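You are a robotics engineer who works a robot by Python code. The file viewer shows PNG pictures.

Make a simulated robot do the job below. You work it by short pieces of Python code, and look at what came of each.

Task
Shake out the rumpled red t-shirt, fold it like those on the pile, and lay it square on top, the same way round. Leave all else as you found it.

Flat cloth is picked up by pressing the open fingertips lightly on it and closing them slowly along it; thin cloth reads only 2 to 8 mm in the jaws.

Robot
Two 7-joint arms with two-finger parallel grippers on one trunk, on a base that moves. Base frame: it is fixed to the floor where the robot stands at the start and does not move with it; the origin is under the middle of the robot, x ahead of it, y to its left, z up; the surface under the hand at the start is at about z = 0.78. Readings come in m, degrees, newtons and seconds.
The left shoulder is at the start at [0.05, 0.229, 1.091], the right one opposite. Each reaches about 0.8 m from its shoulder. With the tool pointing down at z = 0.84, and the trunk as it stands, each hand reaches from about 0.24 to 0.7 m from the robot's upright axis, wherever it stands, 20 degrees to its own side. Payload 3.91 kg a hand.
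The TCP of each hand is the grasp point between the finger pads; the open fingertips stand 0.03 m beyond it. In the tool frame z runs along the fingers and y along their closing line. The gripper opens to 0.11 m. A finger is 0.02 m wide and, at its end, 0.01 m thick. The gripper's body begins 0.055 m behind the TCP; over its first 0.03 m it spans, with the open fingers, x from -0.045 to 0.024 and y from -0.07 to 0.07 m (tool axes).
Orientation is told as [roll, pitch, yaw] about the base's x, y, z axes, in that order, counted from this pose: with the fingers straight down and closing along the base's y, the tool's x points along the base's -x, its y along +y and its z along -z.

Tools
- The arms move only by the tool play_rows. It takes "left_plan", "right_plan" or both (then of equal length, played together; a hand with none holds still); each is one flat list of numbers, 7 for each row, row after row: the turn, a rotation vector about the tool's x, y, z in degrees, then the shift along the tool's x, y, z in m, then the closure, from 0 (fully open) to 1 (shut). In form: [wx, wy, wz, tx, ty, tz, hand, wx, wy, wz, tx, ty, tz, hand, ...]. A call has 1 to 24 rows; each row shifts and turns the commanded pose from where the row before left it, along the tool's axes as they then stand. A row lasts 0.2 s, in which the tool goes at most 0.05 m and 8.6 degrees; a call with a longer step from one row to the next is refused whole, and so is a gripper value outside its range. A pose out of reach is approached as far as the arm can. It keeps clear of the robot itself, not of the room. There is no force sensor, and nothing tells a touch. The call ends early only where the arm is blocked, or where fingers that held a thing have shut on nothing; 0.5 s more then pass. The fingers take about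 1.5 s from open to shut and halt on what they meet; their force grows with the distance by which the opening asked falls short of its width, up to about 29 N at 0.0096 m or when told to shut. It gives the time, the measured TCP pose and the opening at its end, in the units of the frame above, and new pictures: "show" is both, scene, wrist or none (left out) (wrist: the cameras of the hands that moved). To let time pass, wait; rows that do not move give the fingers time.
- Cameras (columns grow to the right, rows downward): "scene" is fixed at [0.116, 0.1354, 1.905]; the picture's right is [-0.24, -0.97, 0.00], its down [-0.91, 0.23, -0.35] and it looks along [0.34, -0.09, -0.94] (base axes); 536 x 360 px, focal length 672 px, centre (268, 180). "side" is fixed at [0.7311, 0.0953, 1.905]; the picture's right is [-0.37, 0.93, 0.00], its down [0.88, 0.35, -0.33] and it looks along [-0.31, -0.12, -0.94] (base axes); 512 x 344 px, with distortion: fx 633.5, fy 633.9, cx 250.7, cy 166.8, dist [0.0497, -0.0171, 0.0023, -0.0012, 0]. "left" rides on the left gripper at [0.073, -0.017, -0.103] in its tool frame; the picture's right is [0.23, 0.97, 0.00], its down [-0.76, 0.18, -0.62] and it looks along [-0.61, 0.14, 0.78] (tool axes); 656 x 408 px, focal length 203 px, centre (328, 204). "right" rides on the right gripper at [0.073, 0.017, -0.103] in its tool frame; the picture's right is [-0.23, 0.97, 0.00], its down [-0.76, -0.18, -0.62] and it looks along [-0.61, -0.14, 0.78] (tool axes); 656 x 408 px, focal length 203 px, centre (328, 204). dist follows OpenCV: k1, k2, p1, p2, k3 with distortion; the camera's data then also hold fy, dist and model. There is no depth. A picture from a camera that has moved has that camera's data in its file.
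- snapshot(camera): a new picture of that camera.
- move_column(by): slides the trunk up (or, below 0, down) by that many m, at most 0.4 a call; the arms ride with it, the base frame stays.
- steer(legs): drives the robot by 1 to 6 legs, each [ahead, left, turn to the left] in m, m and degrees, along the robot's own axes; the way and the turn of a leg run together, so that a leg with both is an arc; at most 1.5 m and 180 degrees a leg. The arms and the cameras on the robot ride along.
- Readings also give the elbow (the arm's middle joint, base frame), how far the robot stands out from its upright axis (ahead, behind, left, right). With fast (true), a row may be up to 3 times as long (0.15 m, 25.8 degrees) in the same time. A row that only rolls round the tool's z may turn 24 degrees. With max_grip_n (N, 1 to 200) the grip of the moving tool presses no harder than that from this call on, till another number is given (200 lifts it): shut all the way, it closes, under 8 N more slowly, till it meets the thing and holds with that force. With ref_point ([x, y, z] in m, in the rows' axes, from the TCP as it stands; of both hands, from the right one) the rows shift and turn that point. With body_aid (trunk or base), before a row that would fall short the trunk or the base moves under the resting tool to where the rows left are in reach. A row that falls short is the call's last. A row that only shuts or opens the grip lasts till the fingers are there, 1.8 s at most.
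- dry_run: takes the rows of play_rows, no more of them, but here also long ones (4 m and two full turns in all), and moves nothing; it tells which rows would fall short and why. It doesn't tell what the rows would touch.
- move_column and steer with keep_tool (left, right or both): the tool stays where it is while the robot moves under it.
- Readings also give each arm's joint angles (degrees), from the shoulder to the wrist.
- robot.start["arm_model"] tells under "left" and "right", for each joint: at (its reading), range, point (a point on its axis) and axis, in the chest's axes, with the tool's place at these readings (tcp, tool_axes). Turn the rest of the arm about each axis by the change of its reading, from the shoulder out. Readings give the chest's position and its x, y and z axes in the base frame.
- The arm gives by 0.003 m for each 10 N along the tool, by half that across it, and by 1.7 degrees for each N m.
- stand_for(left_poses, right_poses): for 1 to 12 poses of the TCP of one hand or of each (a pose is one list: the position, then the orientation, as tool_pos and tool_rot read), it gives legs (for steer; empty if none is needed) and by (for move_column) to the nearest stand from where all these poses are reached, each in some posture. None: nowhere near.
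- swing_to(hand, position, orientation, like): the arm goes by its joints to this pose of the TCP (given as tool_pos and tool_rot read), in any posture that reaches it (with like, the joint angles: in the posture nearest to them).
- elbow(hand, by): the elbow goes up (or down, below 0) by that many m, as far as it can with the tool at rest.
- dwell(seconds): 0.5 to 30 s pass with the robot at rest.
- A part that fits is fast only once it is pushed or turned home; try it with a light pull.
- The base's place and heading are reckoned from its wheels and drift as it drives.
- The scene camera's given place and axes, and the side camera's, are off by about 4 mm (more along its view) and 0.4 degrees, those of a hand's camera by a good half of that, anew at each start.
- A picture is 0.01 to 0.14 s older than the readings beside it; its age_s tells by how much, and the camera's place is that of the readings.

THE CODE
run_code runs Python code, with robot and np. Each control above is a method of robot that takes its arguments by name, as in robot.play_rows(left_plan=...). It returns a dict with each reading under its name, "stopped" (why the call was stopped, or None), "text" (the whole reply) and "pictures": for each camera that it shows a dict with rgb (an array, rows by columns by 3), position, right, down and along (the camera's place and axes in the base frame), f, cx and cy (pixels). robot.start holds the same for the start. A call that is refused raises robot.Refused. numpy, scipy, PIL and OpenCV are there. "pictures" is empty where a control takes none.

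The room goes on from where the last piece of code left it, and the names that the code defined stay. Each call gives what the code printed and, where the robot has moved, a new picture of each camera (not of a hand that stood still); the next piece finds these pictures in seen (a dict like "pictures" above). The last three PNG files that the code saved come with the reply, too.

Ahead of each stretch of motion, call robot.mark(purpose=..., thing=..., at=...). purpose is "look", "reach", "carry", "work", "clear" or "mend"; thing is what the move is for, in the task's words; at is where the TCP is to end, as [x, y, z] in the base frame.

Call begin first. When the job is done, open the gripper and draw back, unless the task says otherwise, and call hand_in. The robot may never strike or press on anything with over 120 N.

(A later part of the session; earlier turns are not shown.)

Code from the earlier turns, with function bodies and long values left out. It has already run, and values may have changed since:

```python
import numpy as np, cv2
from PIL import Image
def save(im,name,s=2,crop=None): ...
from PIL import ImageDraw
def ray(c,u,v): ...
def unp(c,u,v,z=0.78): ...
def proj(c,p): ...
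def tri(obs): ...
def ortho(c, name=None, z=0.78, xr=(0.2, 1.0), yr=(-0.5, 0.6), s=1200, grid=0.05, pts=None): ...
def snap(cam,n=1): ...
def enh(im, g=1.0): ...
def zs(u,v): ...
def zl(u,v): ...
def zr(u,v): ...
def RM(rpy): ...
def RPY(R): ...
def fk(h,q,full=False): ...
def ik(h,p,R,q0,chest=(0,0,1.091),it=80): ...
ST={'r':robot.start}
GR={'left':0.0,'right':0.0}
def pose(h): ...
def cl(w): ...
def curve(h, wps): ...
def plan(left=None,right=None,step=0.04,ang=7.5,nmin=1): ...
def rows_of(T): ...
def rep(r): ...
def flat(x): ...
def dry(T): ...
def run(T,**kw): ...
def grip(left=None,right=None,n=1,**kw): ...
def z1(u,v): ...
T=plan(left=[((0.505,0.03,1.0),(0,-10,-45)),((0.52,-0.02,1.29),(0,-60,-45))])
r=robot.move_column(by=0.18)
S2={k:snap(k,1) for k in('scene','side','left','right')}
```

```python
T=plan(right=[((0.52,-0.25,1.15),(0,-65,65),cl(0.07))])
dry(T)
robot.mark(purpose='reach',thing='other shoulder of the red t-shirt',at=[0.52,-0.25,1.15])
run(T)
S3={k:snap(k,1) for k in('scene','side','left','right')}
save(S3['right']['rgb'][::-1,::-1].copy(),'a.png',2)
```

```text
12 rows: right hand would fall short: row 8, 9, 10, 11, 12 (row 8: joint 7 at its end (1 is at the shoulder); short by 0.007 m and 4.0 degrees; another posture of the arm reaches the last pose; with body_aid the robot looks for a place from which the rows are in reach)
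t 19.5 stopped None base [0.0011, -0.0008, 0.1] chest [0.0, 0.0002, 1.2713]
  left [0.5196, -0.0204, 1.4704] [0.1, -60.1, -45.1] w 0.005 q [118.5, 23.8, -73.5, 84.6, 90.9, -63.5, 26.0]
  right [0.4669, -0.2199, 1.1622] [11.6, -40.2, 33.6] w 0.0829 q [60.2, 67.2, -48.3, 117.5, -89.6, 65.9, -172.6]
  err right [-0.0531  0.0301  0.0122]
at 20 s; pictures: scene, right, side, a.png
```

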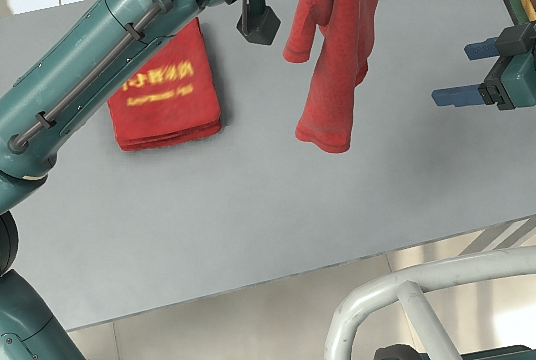

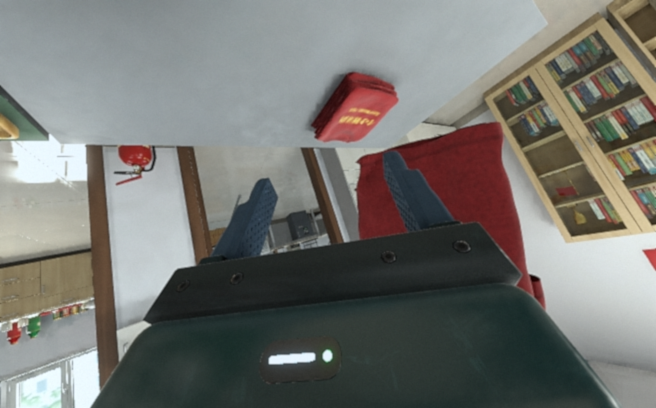

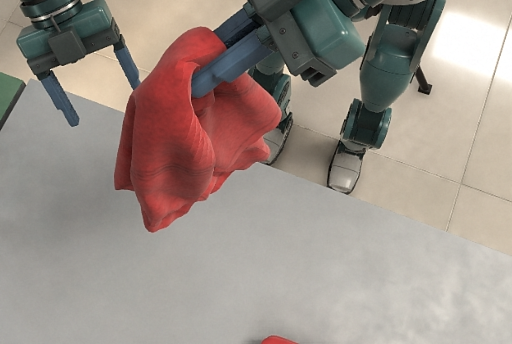

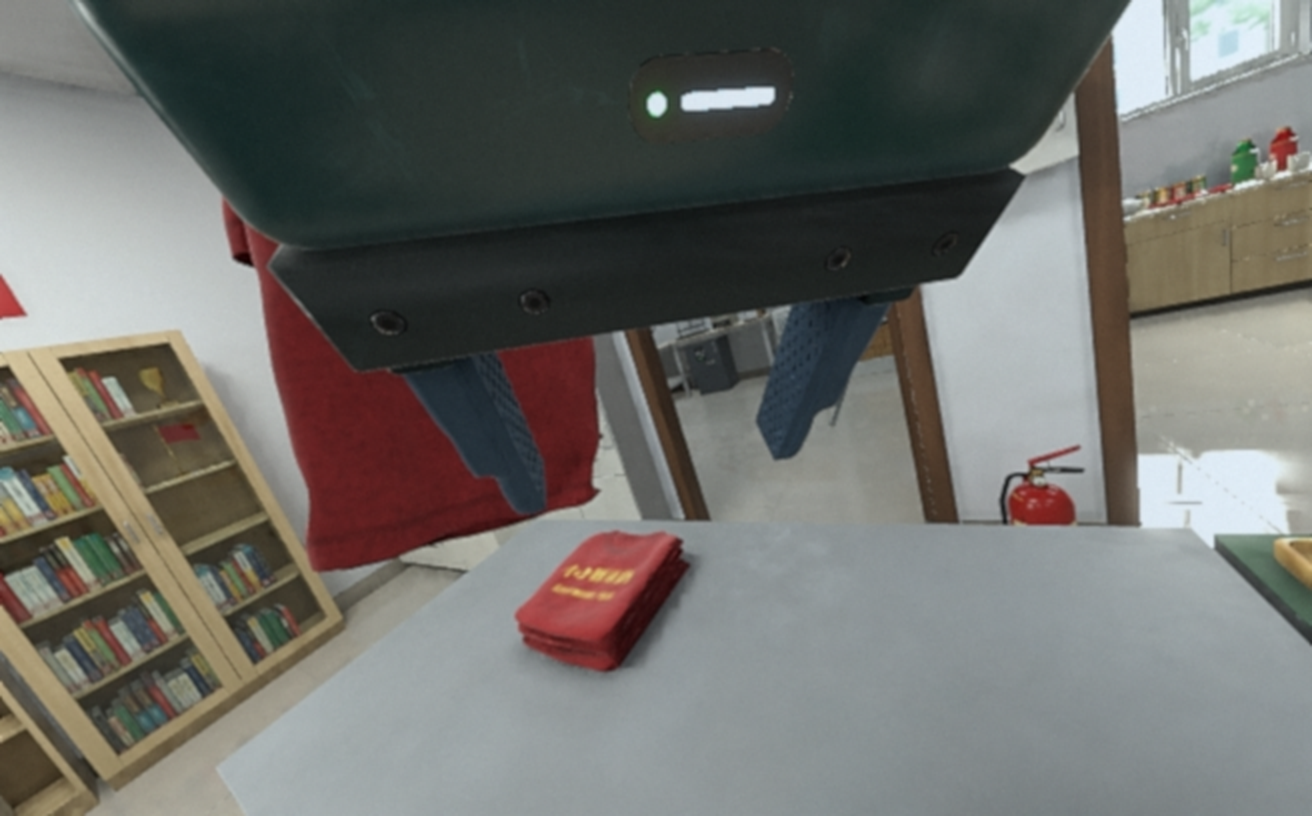

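```python
r3,s3,d3=S3['right'],S3['scene'],S3['side']
for uv in [(340,150),(297,137),(320,150)]:
    print(uv,tri([(r3,497,123),(s3,*uv)]))
print('hem far',tri([(r3,357,160),(s3,365,82)]),tri([(r3,357,160),(d3,116,188)]),tri([(d3,116,188),(s3,365,82)]))
print('sleeve',tri([(r3,535,277),(s3,295,62)]),tri([(r3,535,277),(d3,282,115)]),tri([(s3,285,55),(d3,282,115)]))
for n,(u,v) in dict(a=(282,115),b=(270,152),c=(153,231),d=(116,188),e=(170,170)).items():
    print(n,[unp(d3,u,v,z).round(3) for z in(1.05,1.15,1.25,1.35,1.42)])
print(r3['position'])
```

```text
(340, 150) (array([ 0.41643955, -0.0334324 ,  1.127122  ]), [0.0004, 0.0004])
(297, 137) (array([0.43729778, 0.01483561, 1.11902591]), [0.0125, 0.0125])
(320, 150) (array([ 0.4228537 , -0.00978971,  1.12154429]), [0.0022, 0.0022])
hem far (array([ 0.52647229, -0.1068009 ,  1.09437878]), [0.0084, 0.0084]) (array([ 0.5436957 , -0.14125522,  1.10639991]), [0.0291, 0.0291]) (array([ 0.55157411, -0.15048753,  1.03849404]), [0.031, 0.031])
sleeve (array([0.46210092, 0.01922641, 1.29063613]), [0.0009, 0.0009]) (array([0.46597635, 0.02618469, 1.29305803]), [0.0009, 0.0009]) (array([0.46855948, 0.02756345, 1.29642042]), [0.0011, 0.0011])
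a [array([ 3.62e-01, -1.00e-03,  1.05e+00]), array([0.405, 0.01 , 1.15 ]), array([0.448, 0.021, 1.25 ]), array([0.492, 0.033, 1.35 ]), array([0.522, 0.04 , 1.42 ])]
b [array([0.423, 0.003, 1.05 ]), array([0.459, 0.014, 1.15 ]), array([0.495, 0.025, 1.25 ]), array([0.531, 0.035, 1.35 ]), array([0.556, 0.043, 1.42 ])]
c [array([ 0.591, -0.105,  1.05 ]), array([ 0.607, -0.082,  1.15 ]), array([ 0.623, -0.058,  1.25 ]), array([ 0.64 , -0.035,  1.35 ]), array([ 0.651, -0.018,  1.42 ])]
d [array([ 0.553, -0.179,  1.05 ]), array([ 0.574, -0.147,  1.15 ]), array([ 0.595, -0.115,  1.25 ]), array([ 0.616, -0.083,  1.35 ]), array([ 0.63, -0.06,  1.42])]
e [array([ 0.501, -0.12 ,  1.05 ]), array([ 0.528, -0.095,  1.15 ]), array([ 0.555, -0.069,  1.25 ]), array([ 0.582, -0.044,  1.35 ]), array([ 0.6  , -0.027,  1.42 ])]
[ 0.3646 -0.2899  1.1944]
at 20 s; pictures: none, as the robot has not moved
```

```python
ch=ST['r']['chest position']
tgt=(0.42,-0.22,1.24);rpy=(0,-85,52)
for q0 in ([60,60,-50,110,90,-40,0],[80,40,-70,110,90,-30,20]):
    q,e=ik('right',tgt,RM(rpy),q0,ch);print(q.round(0),e)
```

```text
[ 101.   93. -104.  131.  161.  -14.  -78.] 0.012364858038040022
[ 104.   93. -106.  131.  161.  -14.  -77.] 0.01047664330052163
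at 20 s; pictures: none, as the robot has not moved
```

```python
def iks(h,p,R,chest,n=40,seed=0):
    rng=np.random.default_rng(seed);out=[]
    for i in range(n):
        q0=[rng.uniform(30,120),rng.uniform(10,70),rng.uniform(-110,-20),rng.uniform(50,120),rng.uniform(-150,150),rng.uniform(-80,80),rng.uniform(-120,120)]
        q,e=ik(h,p,R,q0,chest,60)
        if e<1e-3:
            P_,RR,pts,ax=fk(h,q,True);out.append((q.round(0),(pts[3]+chest).round(2)))
    return out
for tgt,rpy in [((0.48,-0.2,1.22),(0,-85,50)),((0.52,-0.22,1.22),(0,-85,60))]:
    print(tgt,rpy)
    for q,el in iks('right',tgt,RM(rpy),np.array(ch),16):print('  ',q,el)
```

```text
(0.48, -0.2, 1.22) (0, -85, 50)
   [ 127.   76. -139.  122.   54.   13.   36.] [ 0.13 -0.53  1.31]
   [ 123.   77. -134.  122. -132.  -11. -139.] [ 0.13 -0.53  1.31]
   [ 46.  77. -48. 122. -52.  12. 133.] [ 0.12 -0.53  1.22]
   [ 101.   79. -109.  122. -161.   -8. -112.] [ 0.13 -0.53  1.28]
   [ 50.  78. -53. 122. 132. -11. -50.] [ 0.12 -0.53  1.23]
   [ 101.   79. -109.  122. -161.   -8. -112.] [ 0.13 -0.53  1.28]
   [ 109.   79. -118.  122. -149.   -9. -123.] [ 0.13 -0.53  1.29]
   [ 64.  79. -68. 122. 148.  -9. -64.] [ 0.12 -0.53  1.24]
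   [ 108.   79. -117.  122.   29.    9.   59.] [ 0.13 -0.53  1.29]
   [ 91.  80. -98. 122.   5.   8.  81.] [ 0.12 -0.53  1.27]
   [ 29.  71. -28. 122. -70.  19. 147.] [ 0.12 -0.52  1.18]
   [ 17.  41.   1. 122.  87. -50. -25.] [ 0.14 -0.43  1.05]
   [ 49.  78. -52. 122. 131. -11. -50.] [ 0.12 -0.53  1.23]
   [  38.  -19.   39.  122.   52. -112.  -47.] [ 0.25 -0.14  1.05]
(0.52, -0.22, 1.22) (0, -85, 60)
   [ 127.   65. -144.  104.   36.   34.   57.] [ 0.17 -0.5   1.34]
   [ 113.   70. -125.  104. -161.  -30. -109.] [ 0.16 -0.52  1.31]
   [ 44.  66. -38. 104. -41.  36. 118.] [ 0.16 -0.51  1.18]
   [ 113.   70. -125.  104. -161.  -30. -109.] [ 0.16 -0.52  1.31]
   [ 117.   69. -129.  104.   23.   31.   67.] [ 0.17 -0.51  1.32]
   [ 113.   70. -125.  104. -161.  -30. -109.] [ 0.16 -0.52  1.31]
   [ 113.   70. -125.  104. -161.  -30. -109.] [ 0.16 -0.52  1.31]
   [ 57.  70. -56. 104. 153. -32. -73.] [ 0.16 -0.52  1.22]
   [ 115.   70. -127.  104.   21.   31.   69.] [ 0.17 -0.51  1.31]
   [ 88.  73. -94. 104.  -2.  29.  87.] [ 0.16 -0.52  1.27]
   [ 39.  63. -32. 104. -47.  38. 122.] [ 0.16 -0.5   1.17]
   [ 28.  32.   4. 104.  97. -68. -41.] [ 0.19 -0.4   1.05]
   [  95.   73. -102.  104.    3.   29.   83.] [ 0.16 -0.52  1.28]
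   [  43.   -8.   38.  104.   61. -112.  -49.] [ 0.27 -0.2   1.06]
at 20 s; pictures: none, as the robot has not moved
```

```python
robot.mark(purpose='reach',thing='free sleeve of the red t-shirt',at=[0.50,-0.22,1.22])
r=robot.swing_to(hand='right',position=[0.50,-0.22,1.22],orientation=[0,-85,60],like=[45,65,-40,110,130,-30,-60]);rep(r)
S4={k:snap(k,1) for k in('scene','side','right')}
def upright(c,name,look=None,f=600,W=1000,H=1100):
    # virtual level camera at c's position, looking at point 'look'
    o=np.array(c['position']);a=np.array(look)-o;a/=np.linalg.norm(a);rt=np.cross(a,[0,0,1]);rt/=np.linalg.norm(rt);dn=np.cross(a,rt)
    U,V=np.meshgrid(np.arange(W),np.arange(H));G=o+a+((U-W/2)/f)[...,None]*rt+((V-H/2)/f)[...,None]*dn
    uv=proj(c,G).astype(np.float32);im=cv2.remap(c['rgb'],uv[...,0],uv[...,1],cv2.INTER_CUBIC)
    Image.fromarray(im).save(name)
    return dict(position=o,along=a,right=rt,down=dn,f=f,cx=W/2,cy=H/2,rgb=im)
V4=upright(S4['right'],'a.png',(0.53,-0.03,1.3),f=800)
```

```text
t 26.3 stopped None base [0.0011, -0.0008, 0.1] chest [0.0003, -0.0, 1.2727]
  left [0.5196, -0.0206, 1.4703] [0.1, -60.1, -45.1] w 0.005 q [118.4, 23.9, -73.6, 84.8, 90.8, -63.3, 26.2]
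  right [0.5, -0.2205, 1.2201] [-1.0, -84.9, 61.1] w 0.0829 q [61.0, 75.0, -63.0, 108.2, 160.3, -29.4, -78.6]
at 26 s; pictures: scene, right, side, a.png
```

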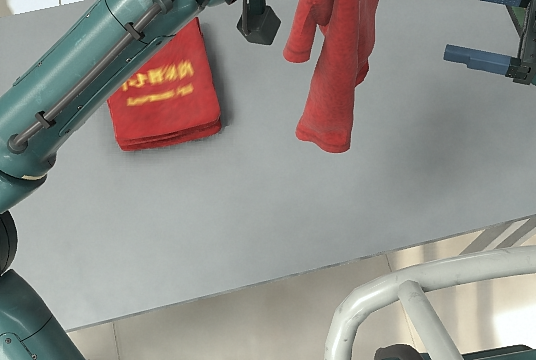

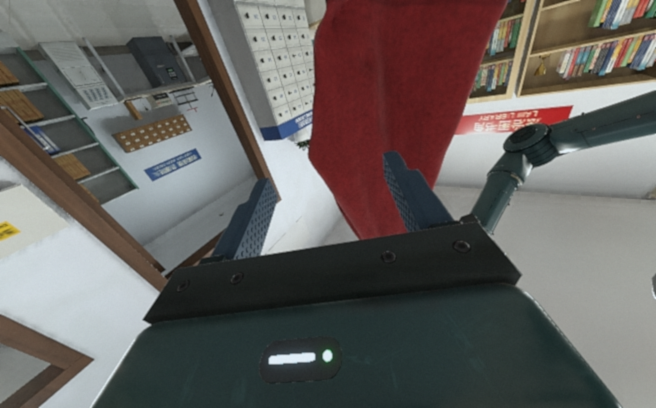

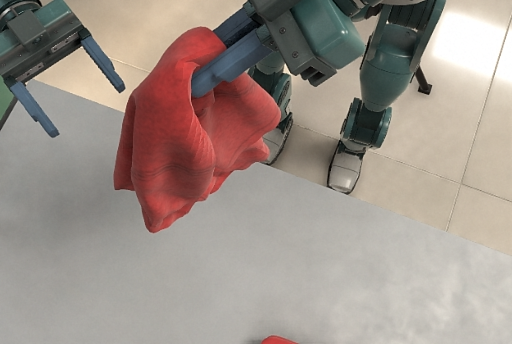

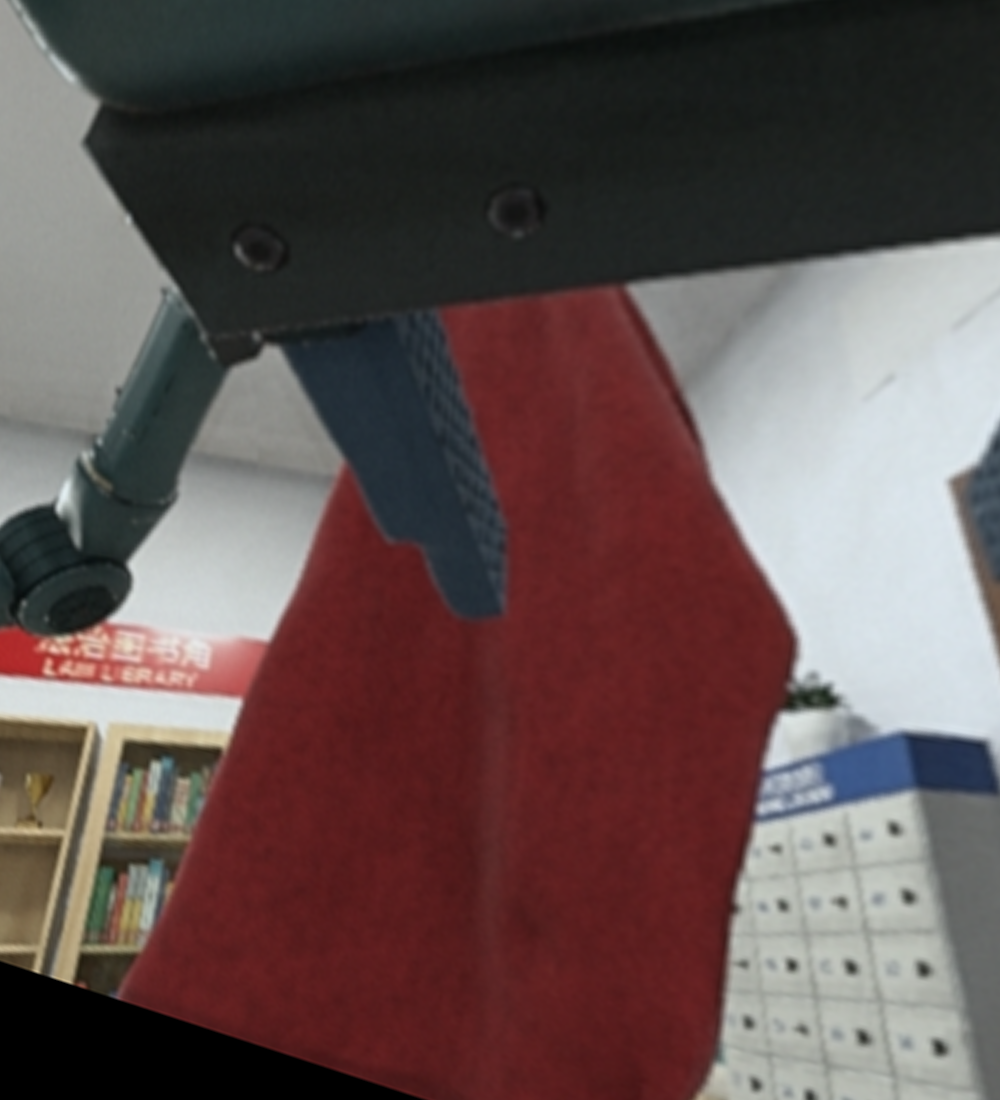

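```python
def traj(h,pts,Rs=None):
    p0,Ra=pose(h);p=np.array([p0]+[np.array(x,float) for x in pts]);R=np.array([Ra]+(list(Rs) if Rs is not None else [Ra]*len(pts)))
    return (p,R,np.full(len(p),GR[h]))
p0,Ra=pose('left')
dn=p0+[0,0,-0.13];Rd=RM((0,-40,-45))
pts=[];Rs=[]
for i in range(3):pts+=[dn,dn,p0,p0];Rs+=[Rd,Rd,Ra,Ra]
T={'left':traj('left',pts,Rs)}
d=dry(T)
if 'every row is in reach' in d['text']:
    robot.mark(purpose='work',thing='shake out the red t-shirt',at=list(p0))
    run(T,fast=True)
    S5={k:snap(k,1) for k in('scene','side','right','left')}
    V5=upright(S5['right'],'a.png',(0.53,-0.03,1.3),f=800)
```

```text
12 rows: every row is in reach
t 29.2 stopped None base [0.0012, -0.0008, 0.1] chest [0.0004, -0.0, 1.271]
  left [0.5191, -0.0206, 1.4708] [-0.3, -59.9, -44.7] w 0.005 q [118.6, 23.7, -73.5, 84.4, 91.2, -63.6, 26.0]
  right [0.5, -0.2202, 1.22] [-2.0, -84.9, 62.1] w 0.0829 q [61.4, 75.1, -63.1, 108.3, 160.0, -29.3, -78.1]
  err left [-0.0005  0.      0.0005]
at 30 s; pictures: scene, side, a.png
```

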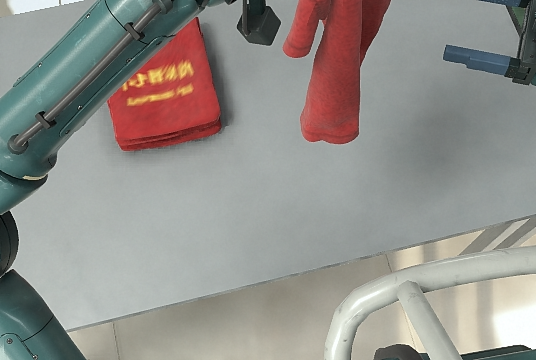

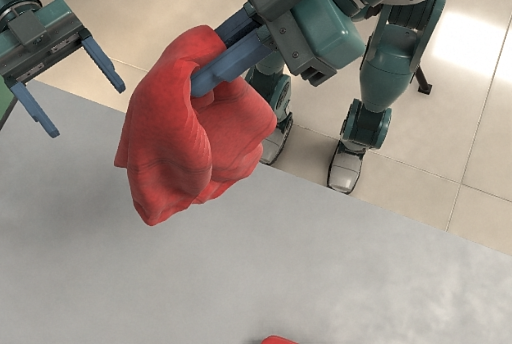

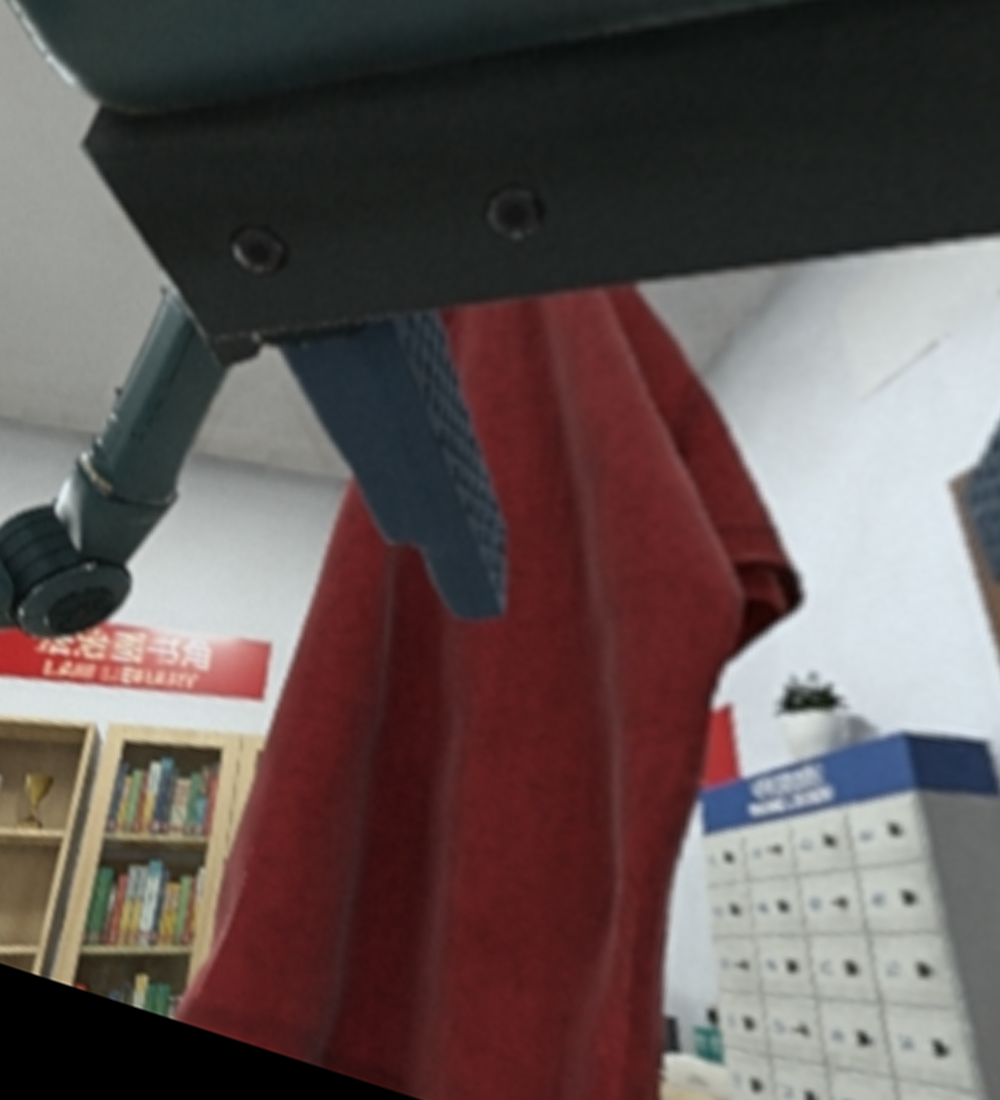

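```python
def ok(T):
    d=dry(T);return 'every row is in reach' in d['text']
ch=np.array(ST['r']['chest position'])
for tgt,rpy in [((0.52,0.10,1.27),(0,-58,45)),((0.55,0.12,1.27),(0,-55,50)),((0.55,0.15,1.27),(0,-50,55))]:
    q,e=ik('left',tgt,RM(rpy),ST['r']['left_joint angles'],ch);print(q.round(0),e)
    T=plan(left=[(tgt,rpy)],ang=6);ok(T)
```

```text
[ 117.   12. -103.   95.   66. -112.  116.] 0.0001651322445202269
15 rows: every row is in reach
[ 115.   12. -104.   86.   66. -111.  113.] 4.332173404426126e-06
16 rows: every row is in reach
[ 116.   16. -103.   85.   70. -111.  113.] 4.34954235392851e-06
17 rows: every row is in reach
at 32 s; pictures: scene, side
```

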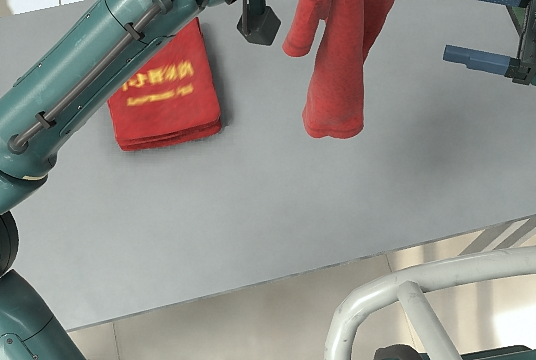

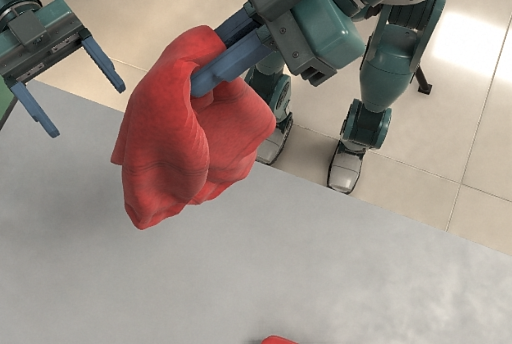

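```python
T=plan(left=[((0.54,0.07,1.38),(0,-58,0)),((0.55,0.12,1.27),(0,-55,45))],right=[((0.47,-0.18,1.17),(0,-80,60)),((0.445,-0.06,1.125),(0,-75,60),cl(0.06))],ang=6)
if ok(T):
    robot.mark(purpose='reach',thing='shoulder of the red t-shirt',at=[0.445,-0.06,1.125])
    run(T)
    import time;time.sleep(2)
    S6={k:snap(k,1) for k in('scene','side','right','left')}
    V6=upright(S6['right'],'a.png',(0.53,0.09,1.13),f=800)
    save(S6['scene']['rgb'],'b.png',2.4);save(S6['side']['rgb'],'c.png',2.4)
```

```text
16 rows: every row is in reach
t 36.1 stopped None base [0.0011, -0.0008, 0.1] chest [-0.0, -0.0, 1.2719]
  left [0.5507, 0.1204, 1.2698] [0.0, -55.5, 45.0] w 0.005 q [119.9, 13.2, -108.8, 90.0, 68.9, -103.7, 112.4]
  right [0.4452, -0.0598, 1.1257] [0.8, -75.3, 59.1] w 0.0596 q [105.0, 52.3, -128.5, 124.7, 125.0, 16.1, -38.5]
  err left [ 0.0007  0.0004 -0.0002]
  err right [0.0002 0.0002 0.0007]
at 39 s; pictures: scene, right, left, side, a.png, b.png, c.png
```

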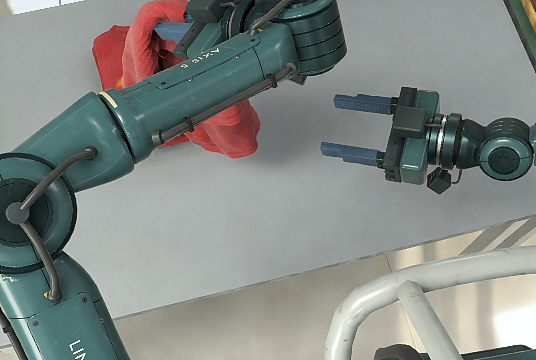

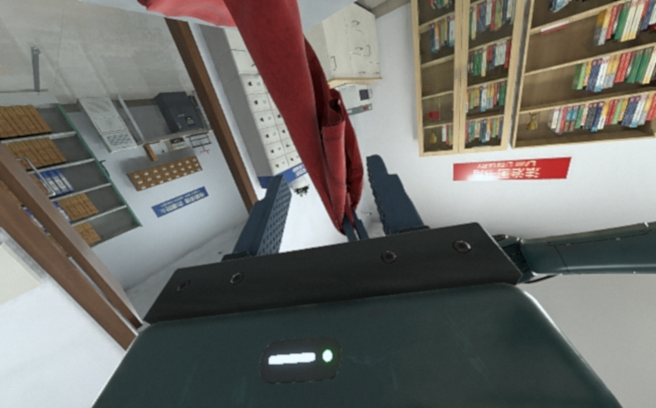

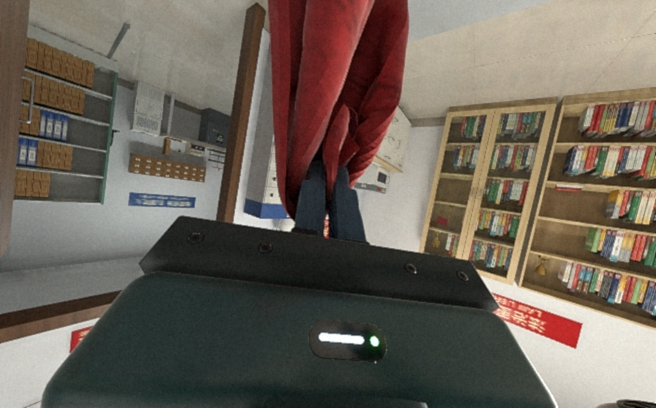

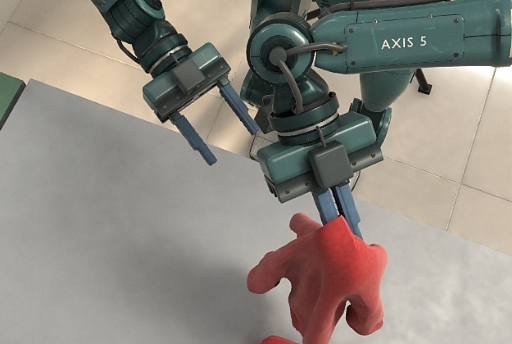

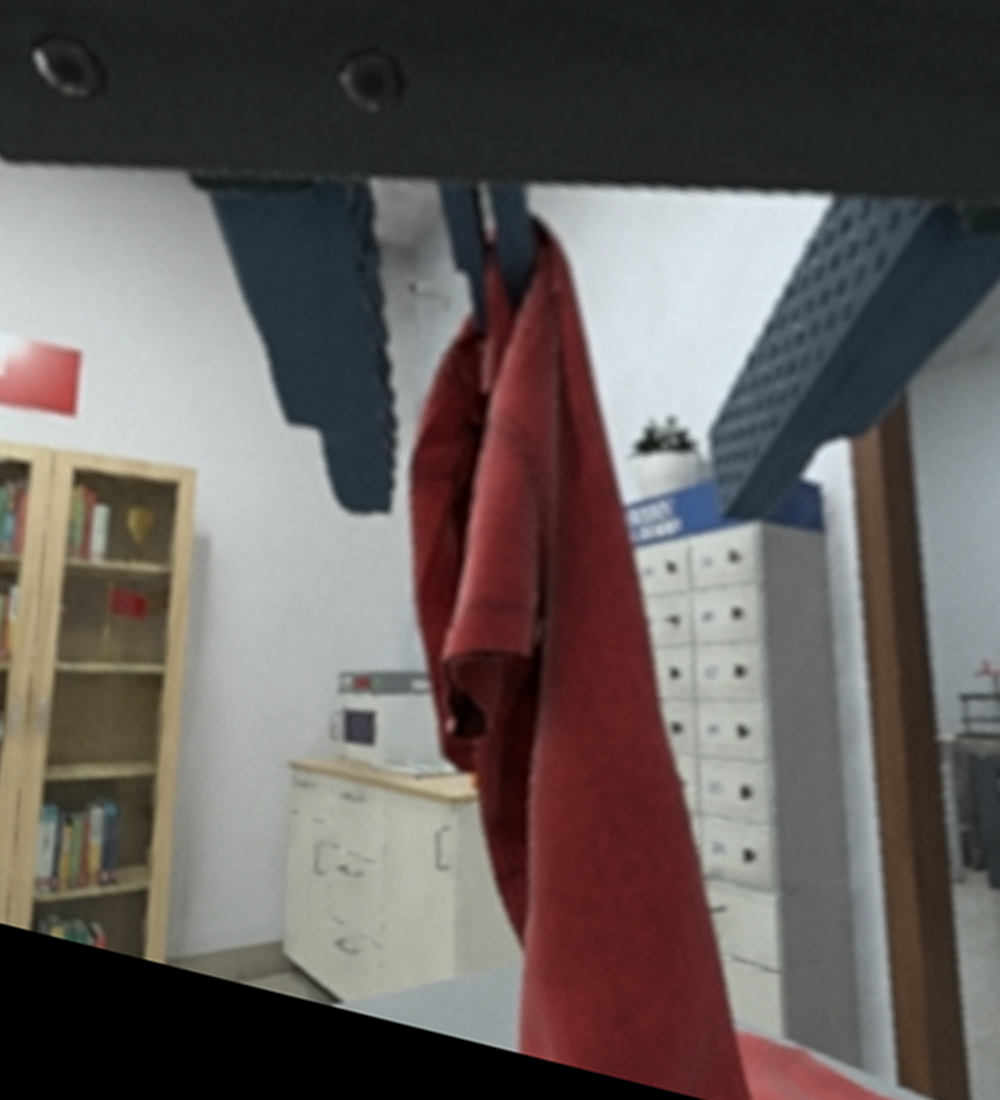

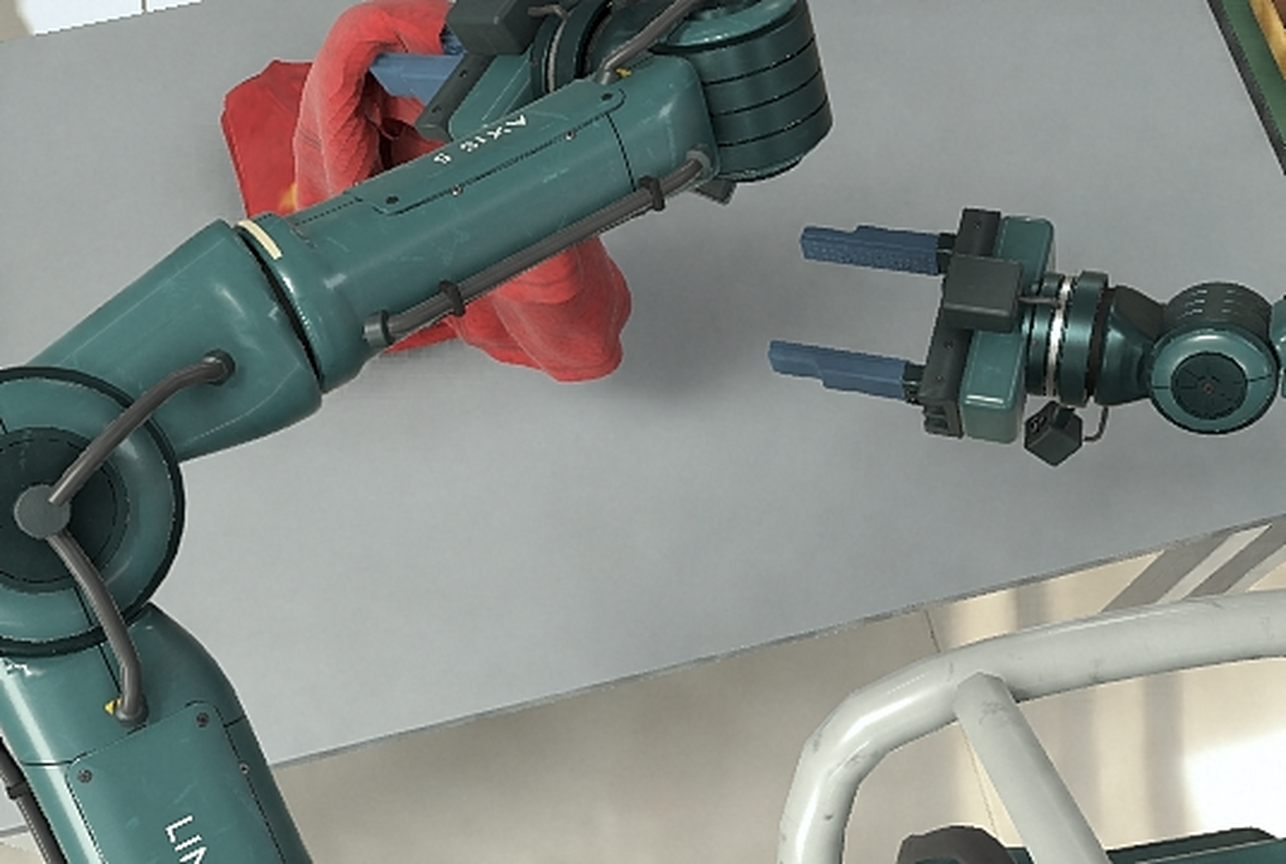

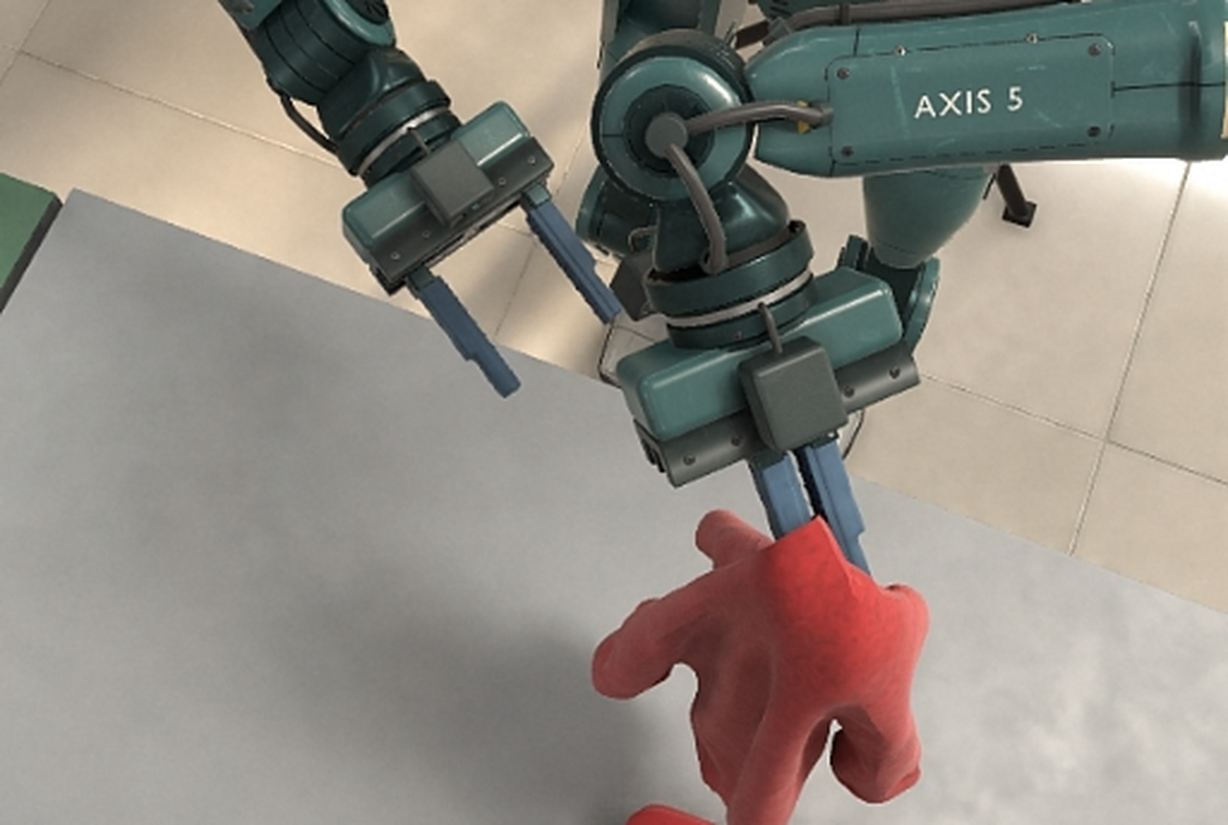

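```python
S6={k:snap(k,1) for k in('scene','side','right','left')}
V6=upright(S6['right'],'a.png',(0.53,0.09,1.16),f=1300)
save(S6['side']['rgb'],'b.png',7,(235,190,400,344))
save(S6['left']['rgb'],'c.png',4.5,(230,0,460,240))
print(S6['right']['position'],S6['left']['position'])
```

```text
[ 0.3696 -0.1521  1.0809] [0.4735 0.0184 1.2689]
at 39 s; pictures: a.png, b.png, c.png
```

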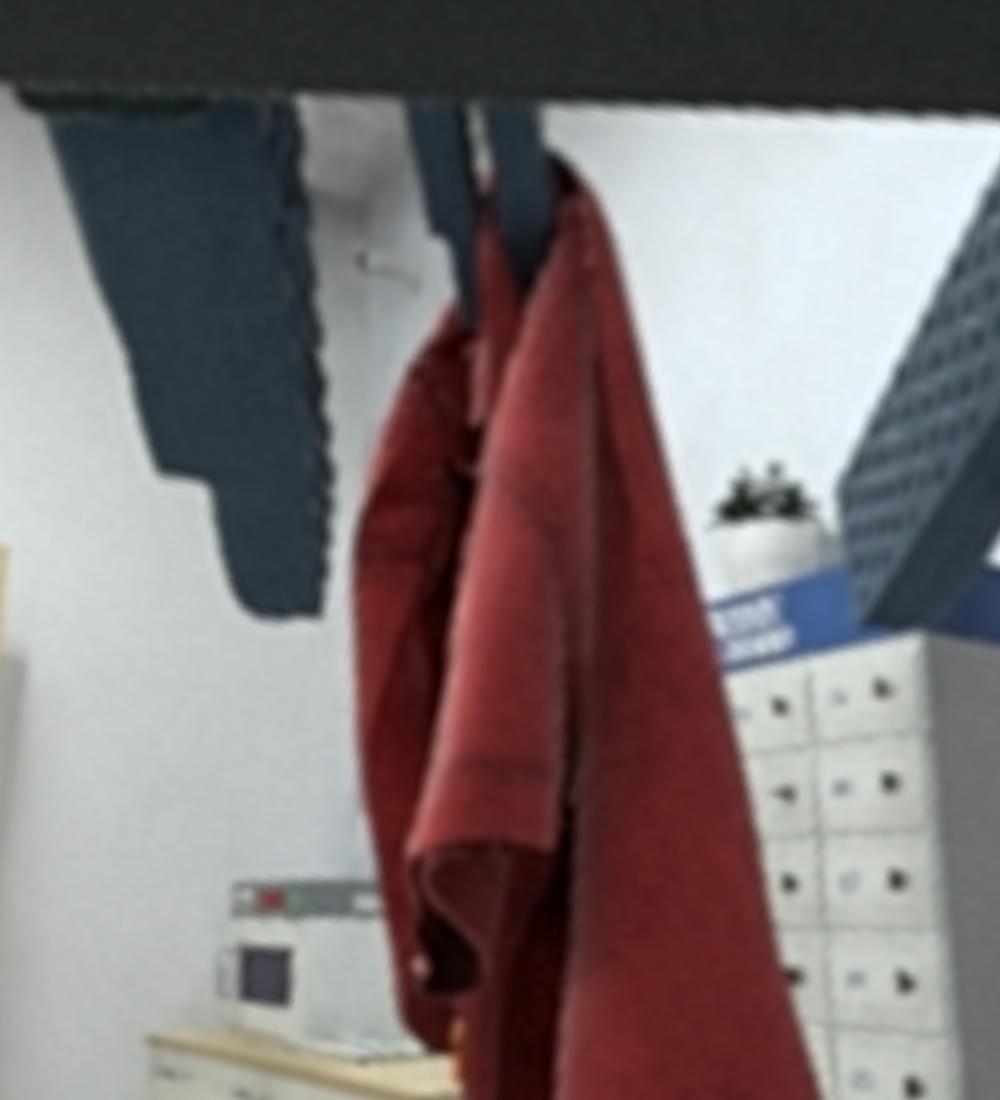

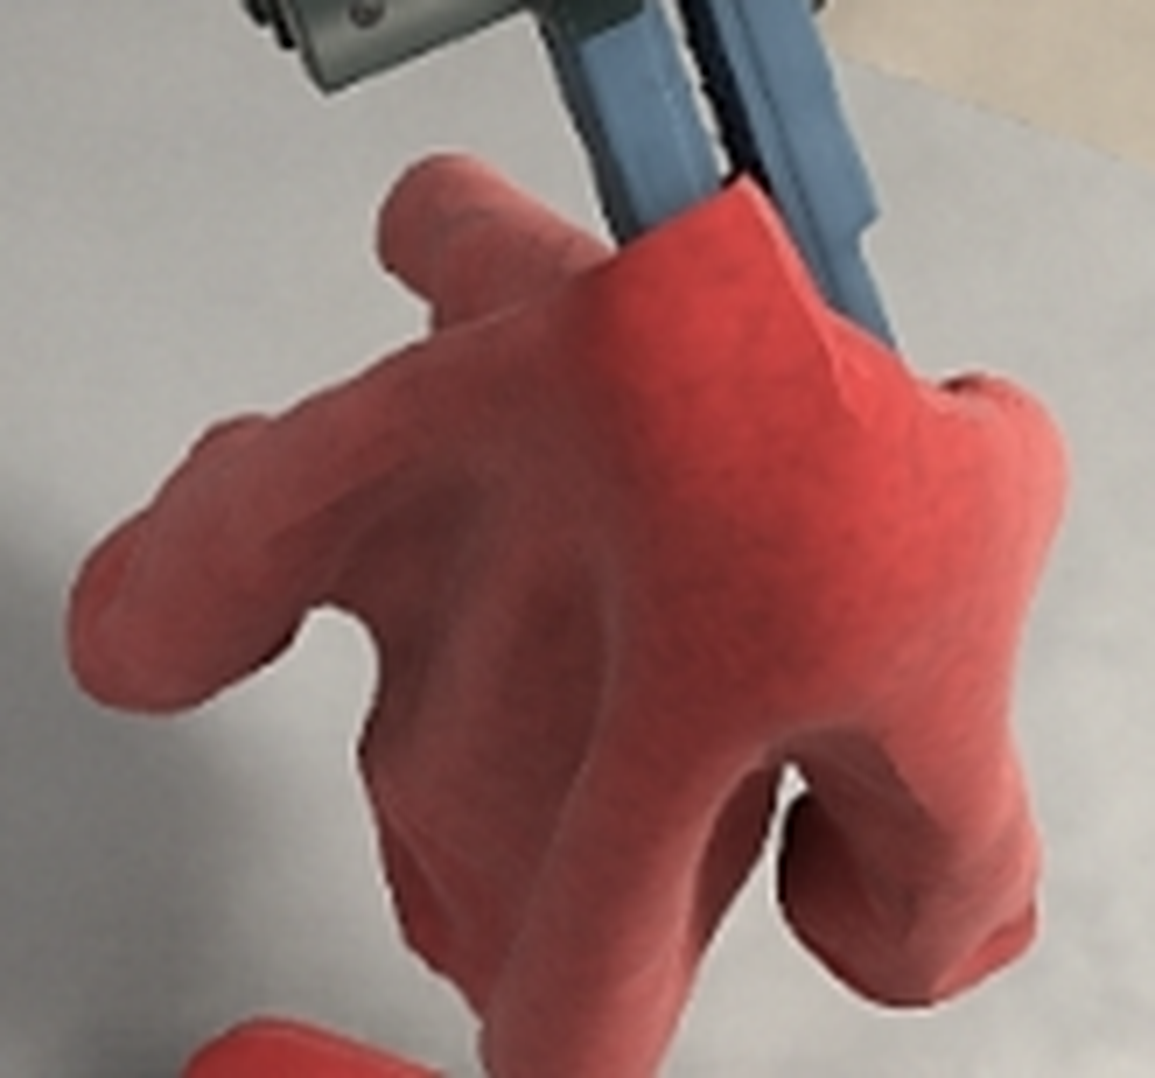

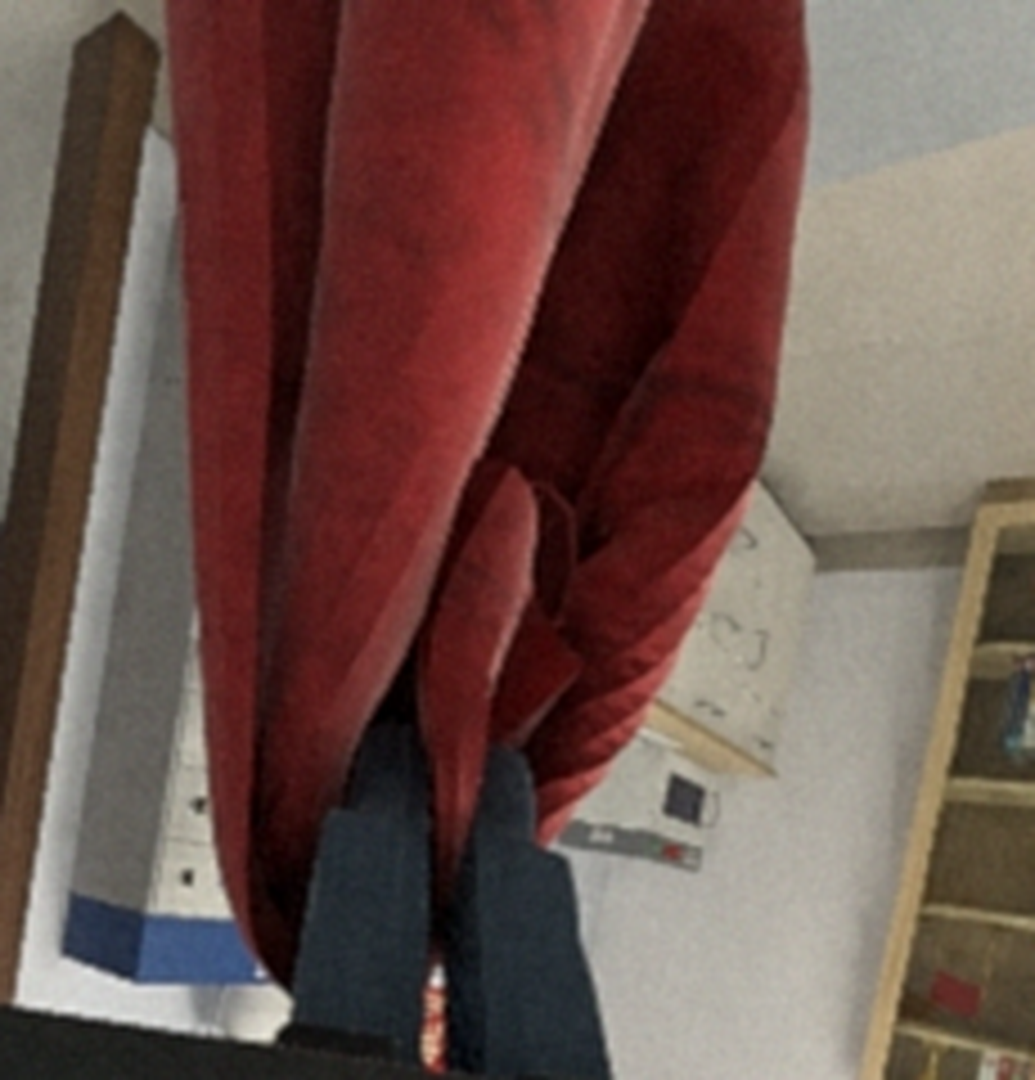

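```python
d6,l6=S6['side'],S6['left']
pc,e=tri([(V6,480,845),(d6,235+415/7-.5,190+170/7-.5)]);print('cuff',pc.round(3),e)
ps,e=tri([(V6,515,490),(l6,230+500/4.5-.5,10/4.5-.5)]);print('seam',ps.round(3),e)
ps2,e=tri([(V6,545,330),(l6,230+380/4.5-.5,450/4.5-.5)]);print('upper',ps2.round(3),e)
print('seam by side',tri([(V6,515,490),(d6,235+530/7-.5,190+235/7-.5)]))
print('far seam',tri([(V6,385,555),(l6,230+720/4.5-.5,385/4.5-.5)]))
print('collar',tri([(V6,478,420),(l6,230+510/4.5-.5,470/4.5-.5)]))
print('panel',tri([(V6,575,900),(d6,235+250/7-.5,190+425/7-.5)]))
```

```text
cuff [0.509 0.068 1.092] [0.0012, 0.0012]
seam [0.542 0.095 1.178] [0.0035, 0.0035]
upper [0.55  0.095 1.223] [0.0023, 0.0023]
seam by side (array([0.53509393, 0.0925395 , 1.17635754]), [0.0008, 0.0008])
far seam (array([0.54525716, 0.16802274, 1.17832515]), [0.0029, 0.0029])
collar (array([0.55367282, 0.12826185, 1.20989236]), [0.0047, 0.0047])
panel (array([0.54992267, 0.06482245, 1.07970592]), [0.015, 0.015])
at 39 s; pictures: none, as the robot has not moved
```

```python
Rg=RM((0,-82,55));a=Rg[:,2];g=np.array([0.526,0.086,1.157])
T=plan(right=[(g-0.11*a,Rg,cl(0.045)),(g-0.055*a,Rg,cl(0.042))],step=0.03)
if ok(T):
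    robot.mark(purpose='reach',thing='shoulder of the red t-shirt',at=list(g))
    run(T)
    S7={k:snap(k,1) for k in('side','right','left')}
    V7=upright(S7['right'],'a.png',(0.53,0.09,1.15),f=800)
    I=Image.open('a.png');D=ImageDraw.Draw(I)
    for s in(-1,1):
        for t in(-0.01,0.01):
            u,v=proj(V7,g+0.03*a+s*0.021*Rg[:,1]+t*Rg[:,0]);D.ellipse([u-4,v-4,u+4,v+4],fill=(0,255,255))
    I.save('a.png')
```

```text
5 rows: every row is in reach
t 40.7 stopped None base [0.0011, -0.0008, 0.1] chest [-0.0001, -0.0002, 1.2719]
  left [0.5506, 0.12, 1.2702] [0.0, -55.5, 44.8] w 0.005 q [119.9, 13.3, -108.7, 90.0, 68.9, -103.7, 112.3]
  right [0.4945, 0.042, 1.1639] [-0.5, -81.8, 55.6] w 0.0414 q [107.5, 28.3, -126.2, 114.0, 144.0, 32.3, -41.6]
  err right [-0.0003  0.0006 -0.0008]
at 41 s; pictures: scene, right, side, a.png
```

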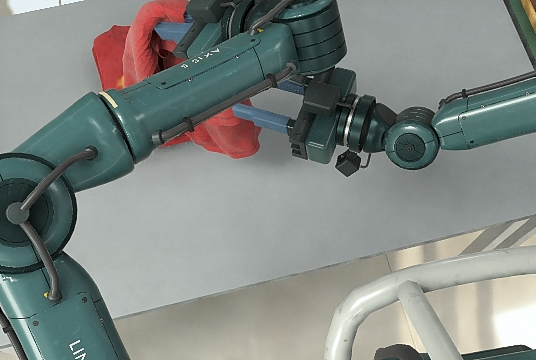

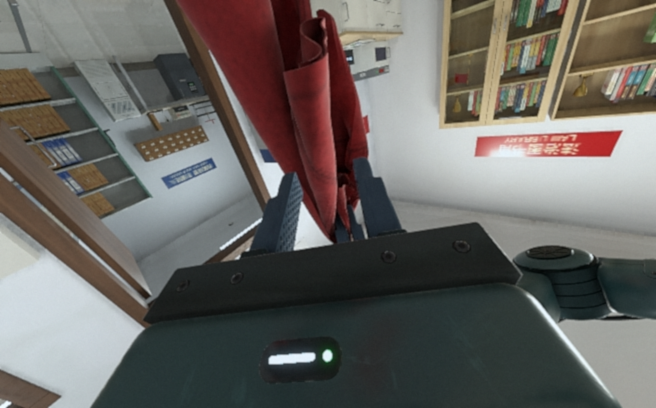

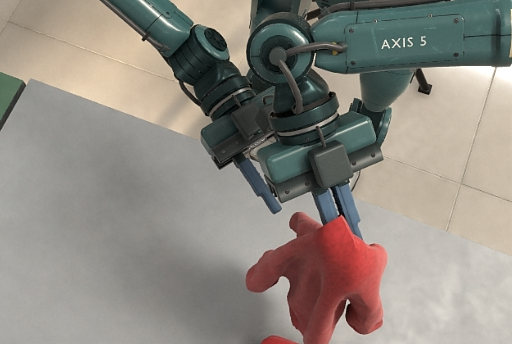

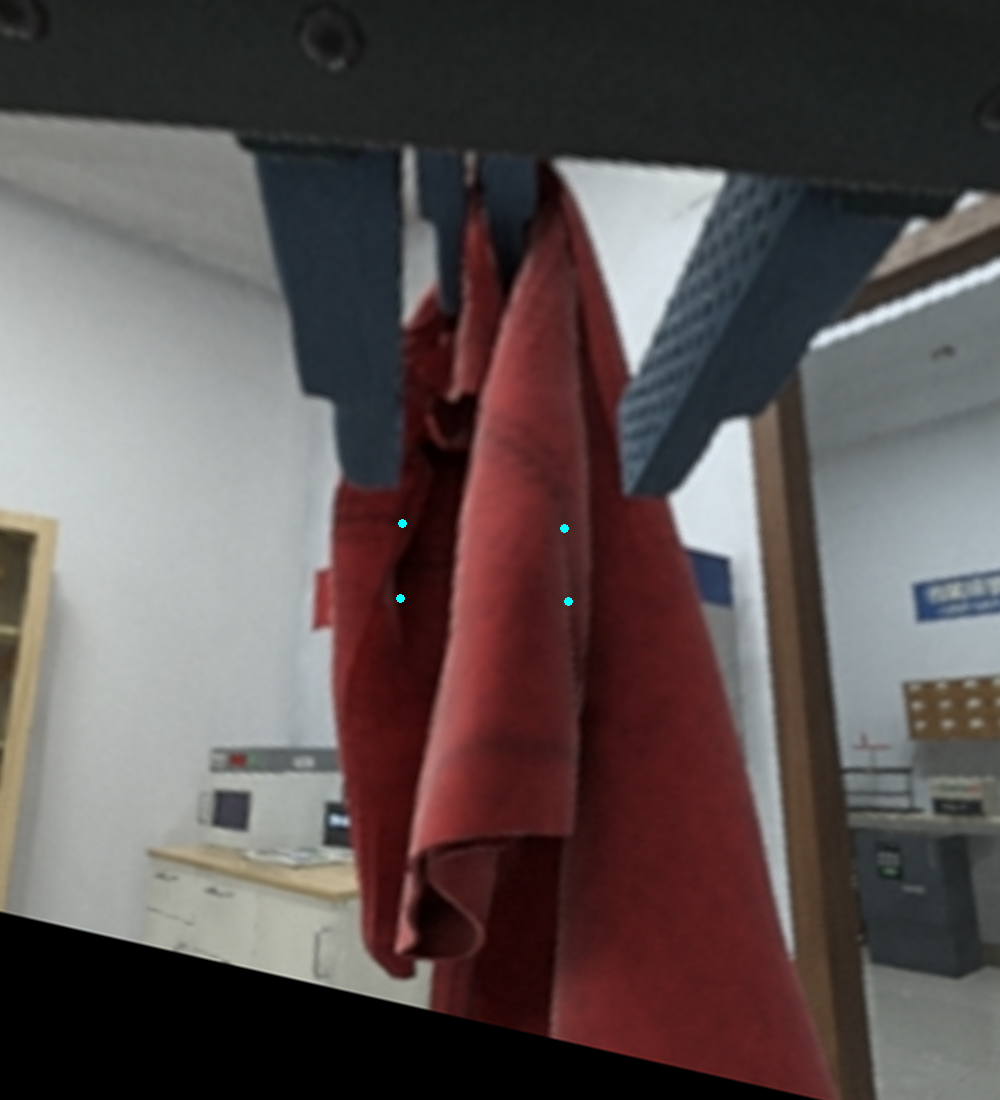

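```python
g2=g-0.006*Rg[:,1]+np.array([0,0,0.003])
T=plan(right=[(g2-0.035*a,Rg,cl(0.045)),(g2,Rg,cl(0.045))],step=0.02)
if ok(T):
    run(T)
    grip(right=1.0)
    S8={k:snap(k,1) for k in('side','right','left')}
    V8=upright(S8['right'],'a.png',(0.53,0.09,1.15),f=600)
```

```text
3 rows: every row is in reach
t 42.2 stopped None base [0.0011, -0.0008, 0.1] chest [-0.0001, -0.0002, 1.2719]
  left [0.5507, 0.12, 1.2702] [0.0, -55.5, 44.8] w 0.005 q [119.9, 13.3, -108.7, 90.0, 68.9, -103.7, 112.3]
  right [0.531, 0.0824, 1.1603] [0.1, -82.1, 54.9] w 0.0445 q [104.0, 20.3, -123.1, 102.3, 144.4, 29.5, -39.2]
  err right [ 0.0001 -0.0002  0.0003]
t 43.4 stopped None base [0.0011, -0.0008, 0.1] chest [0.0001, -0.0, 1.2719]
  left [0.5508, 0.1203, 1.2701] [0.0, -55.5, 44.8] w 0.005 q [119.9, 13.3, -108.7, 90.0, 68.9, -103.7, 112.3]
  right [0.5313, 0.0824, 1.1603] [0.0, -82.1, 54.9] w 0.0039 q [104.0, 20.3, -123.1, 102.3, 144.4, 29.5, -39.2]
at 44 s; pictures: scene, right, side, a.png
```

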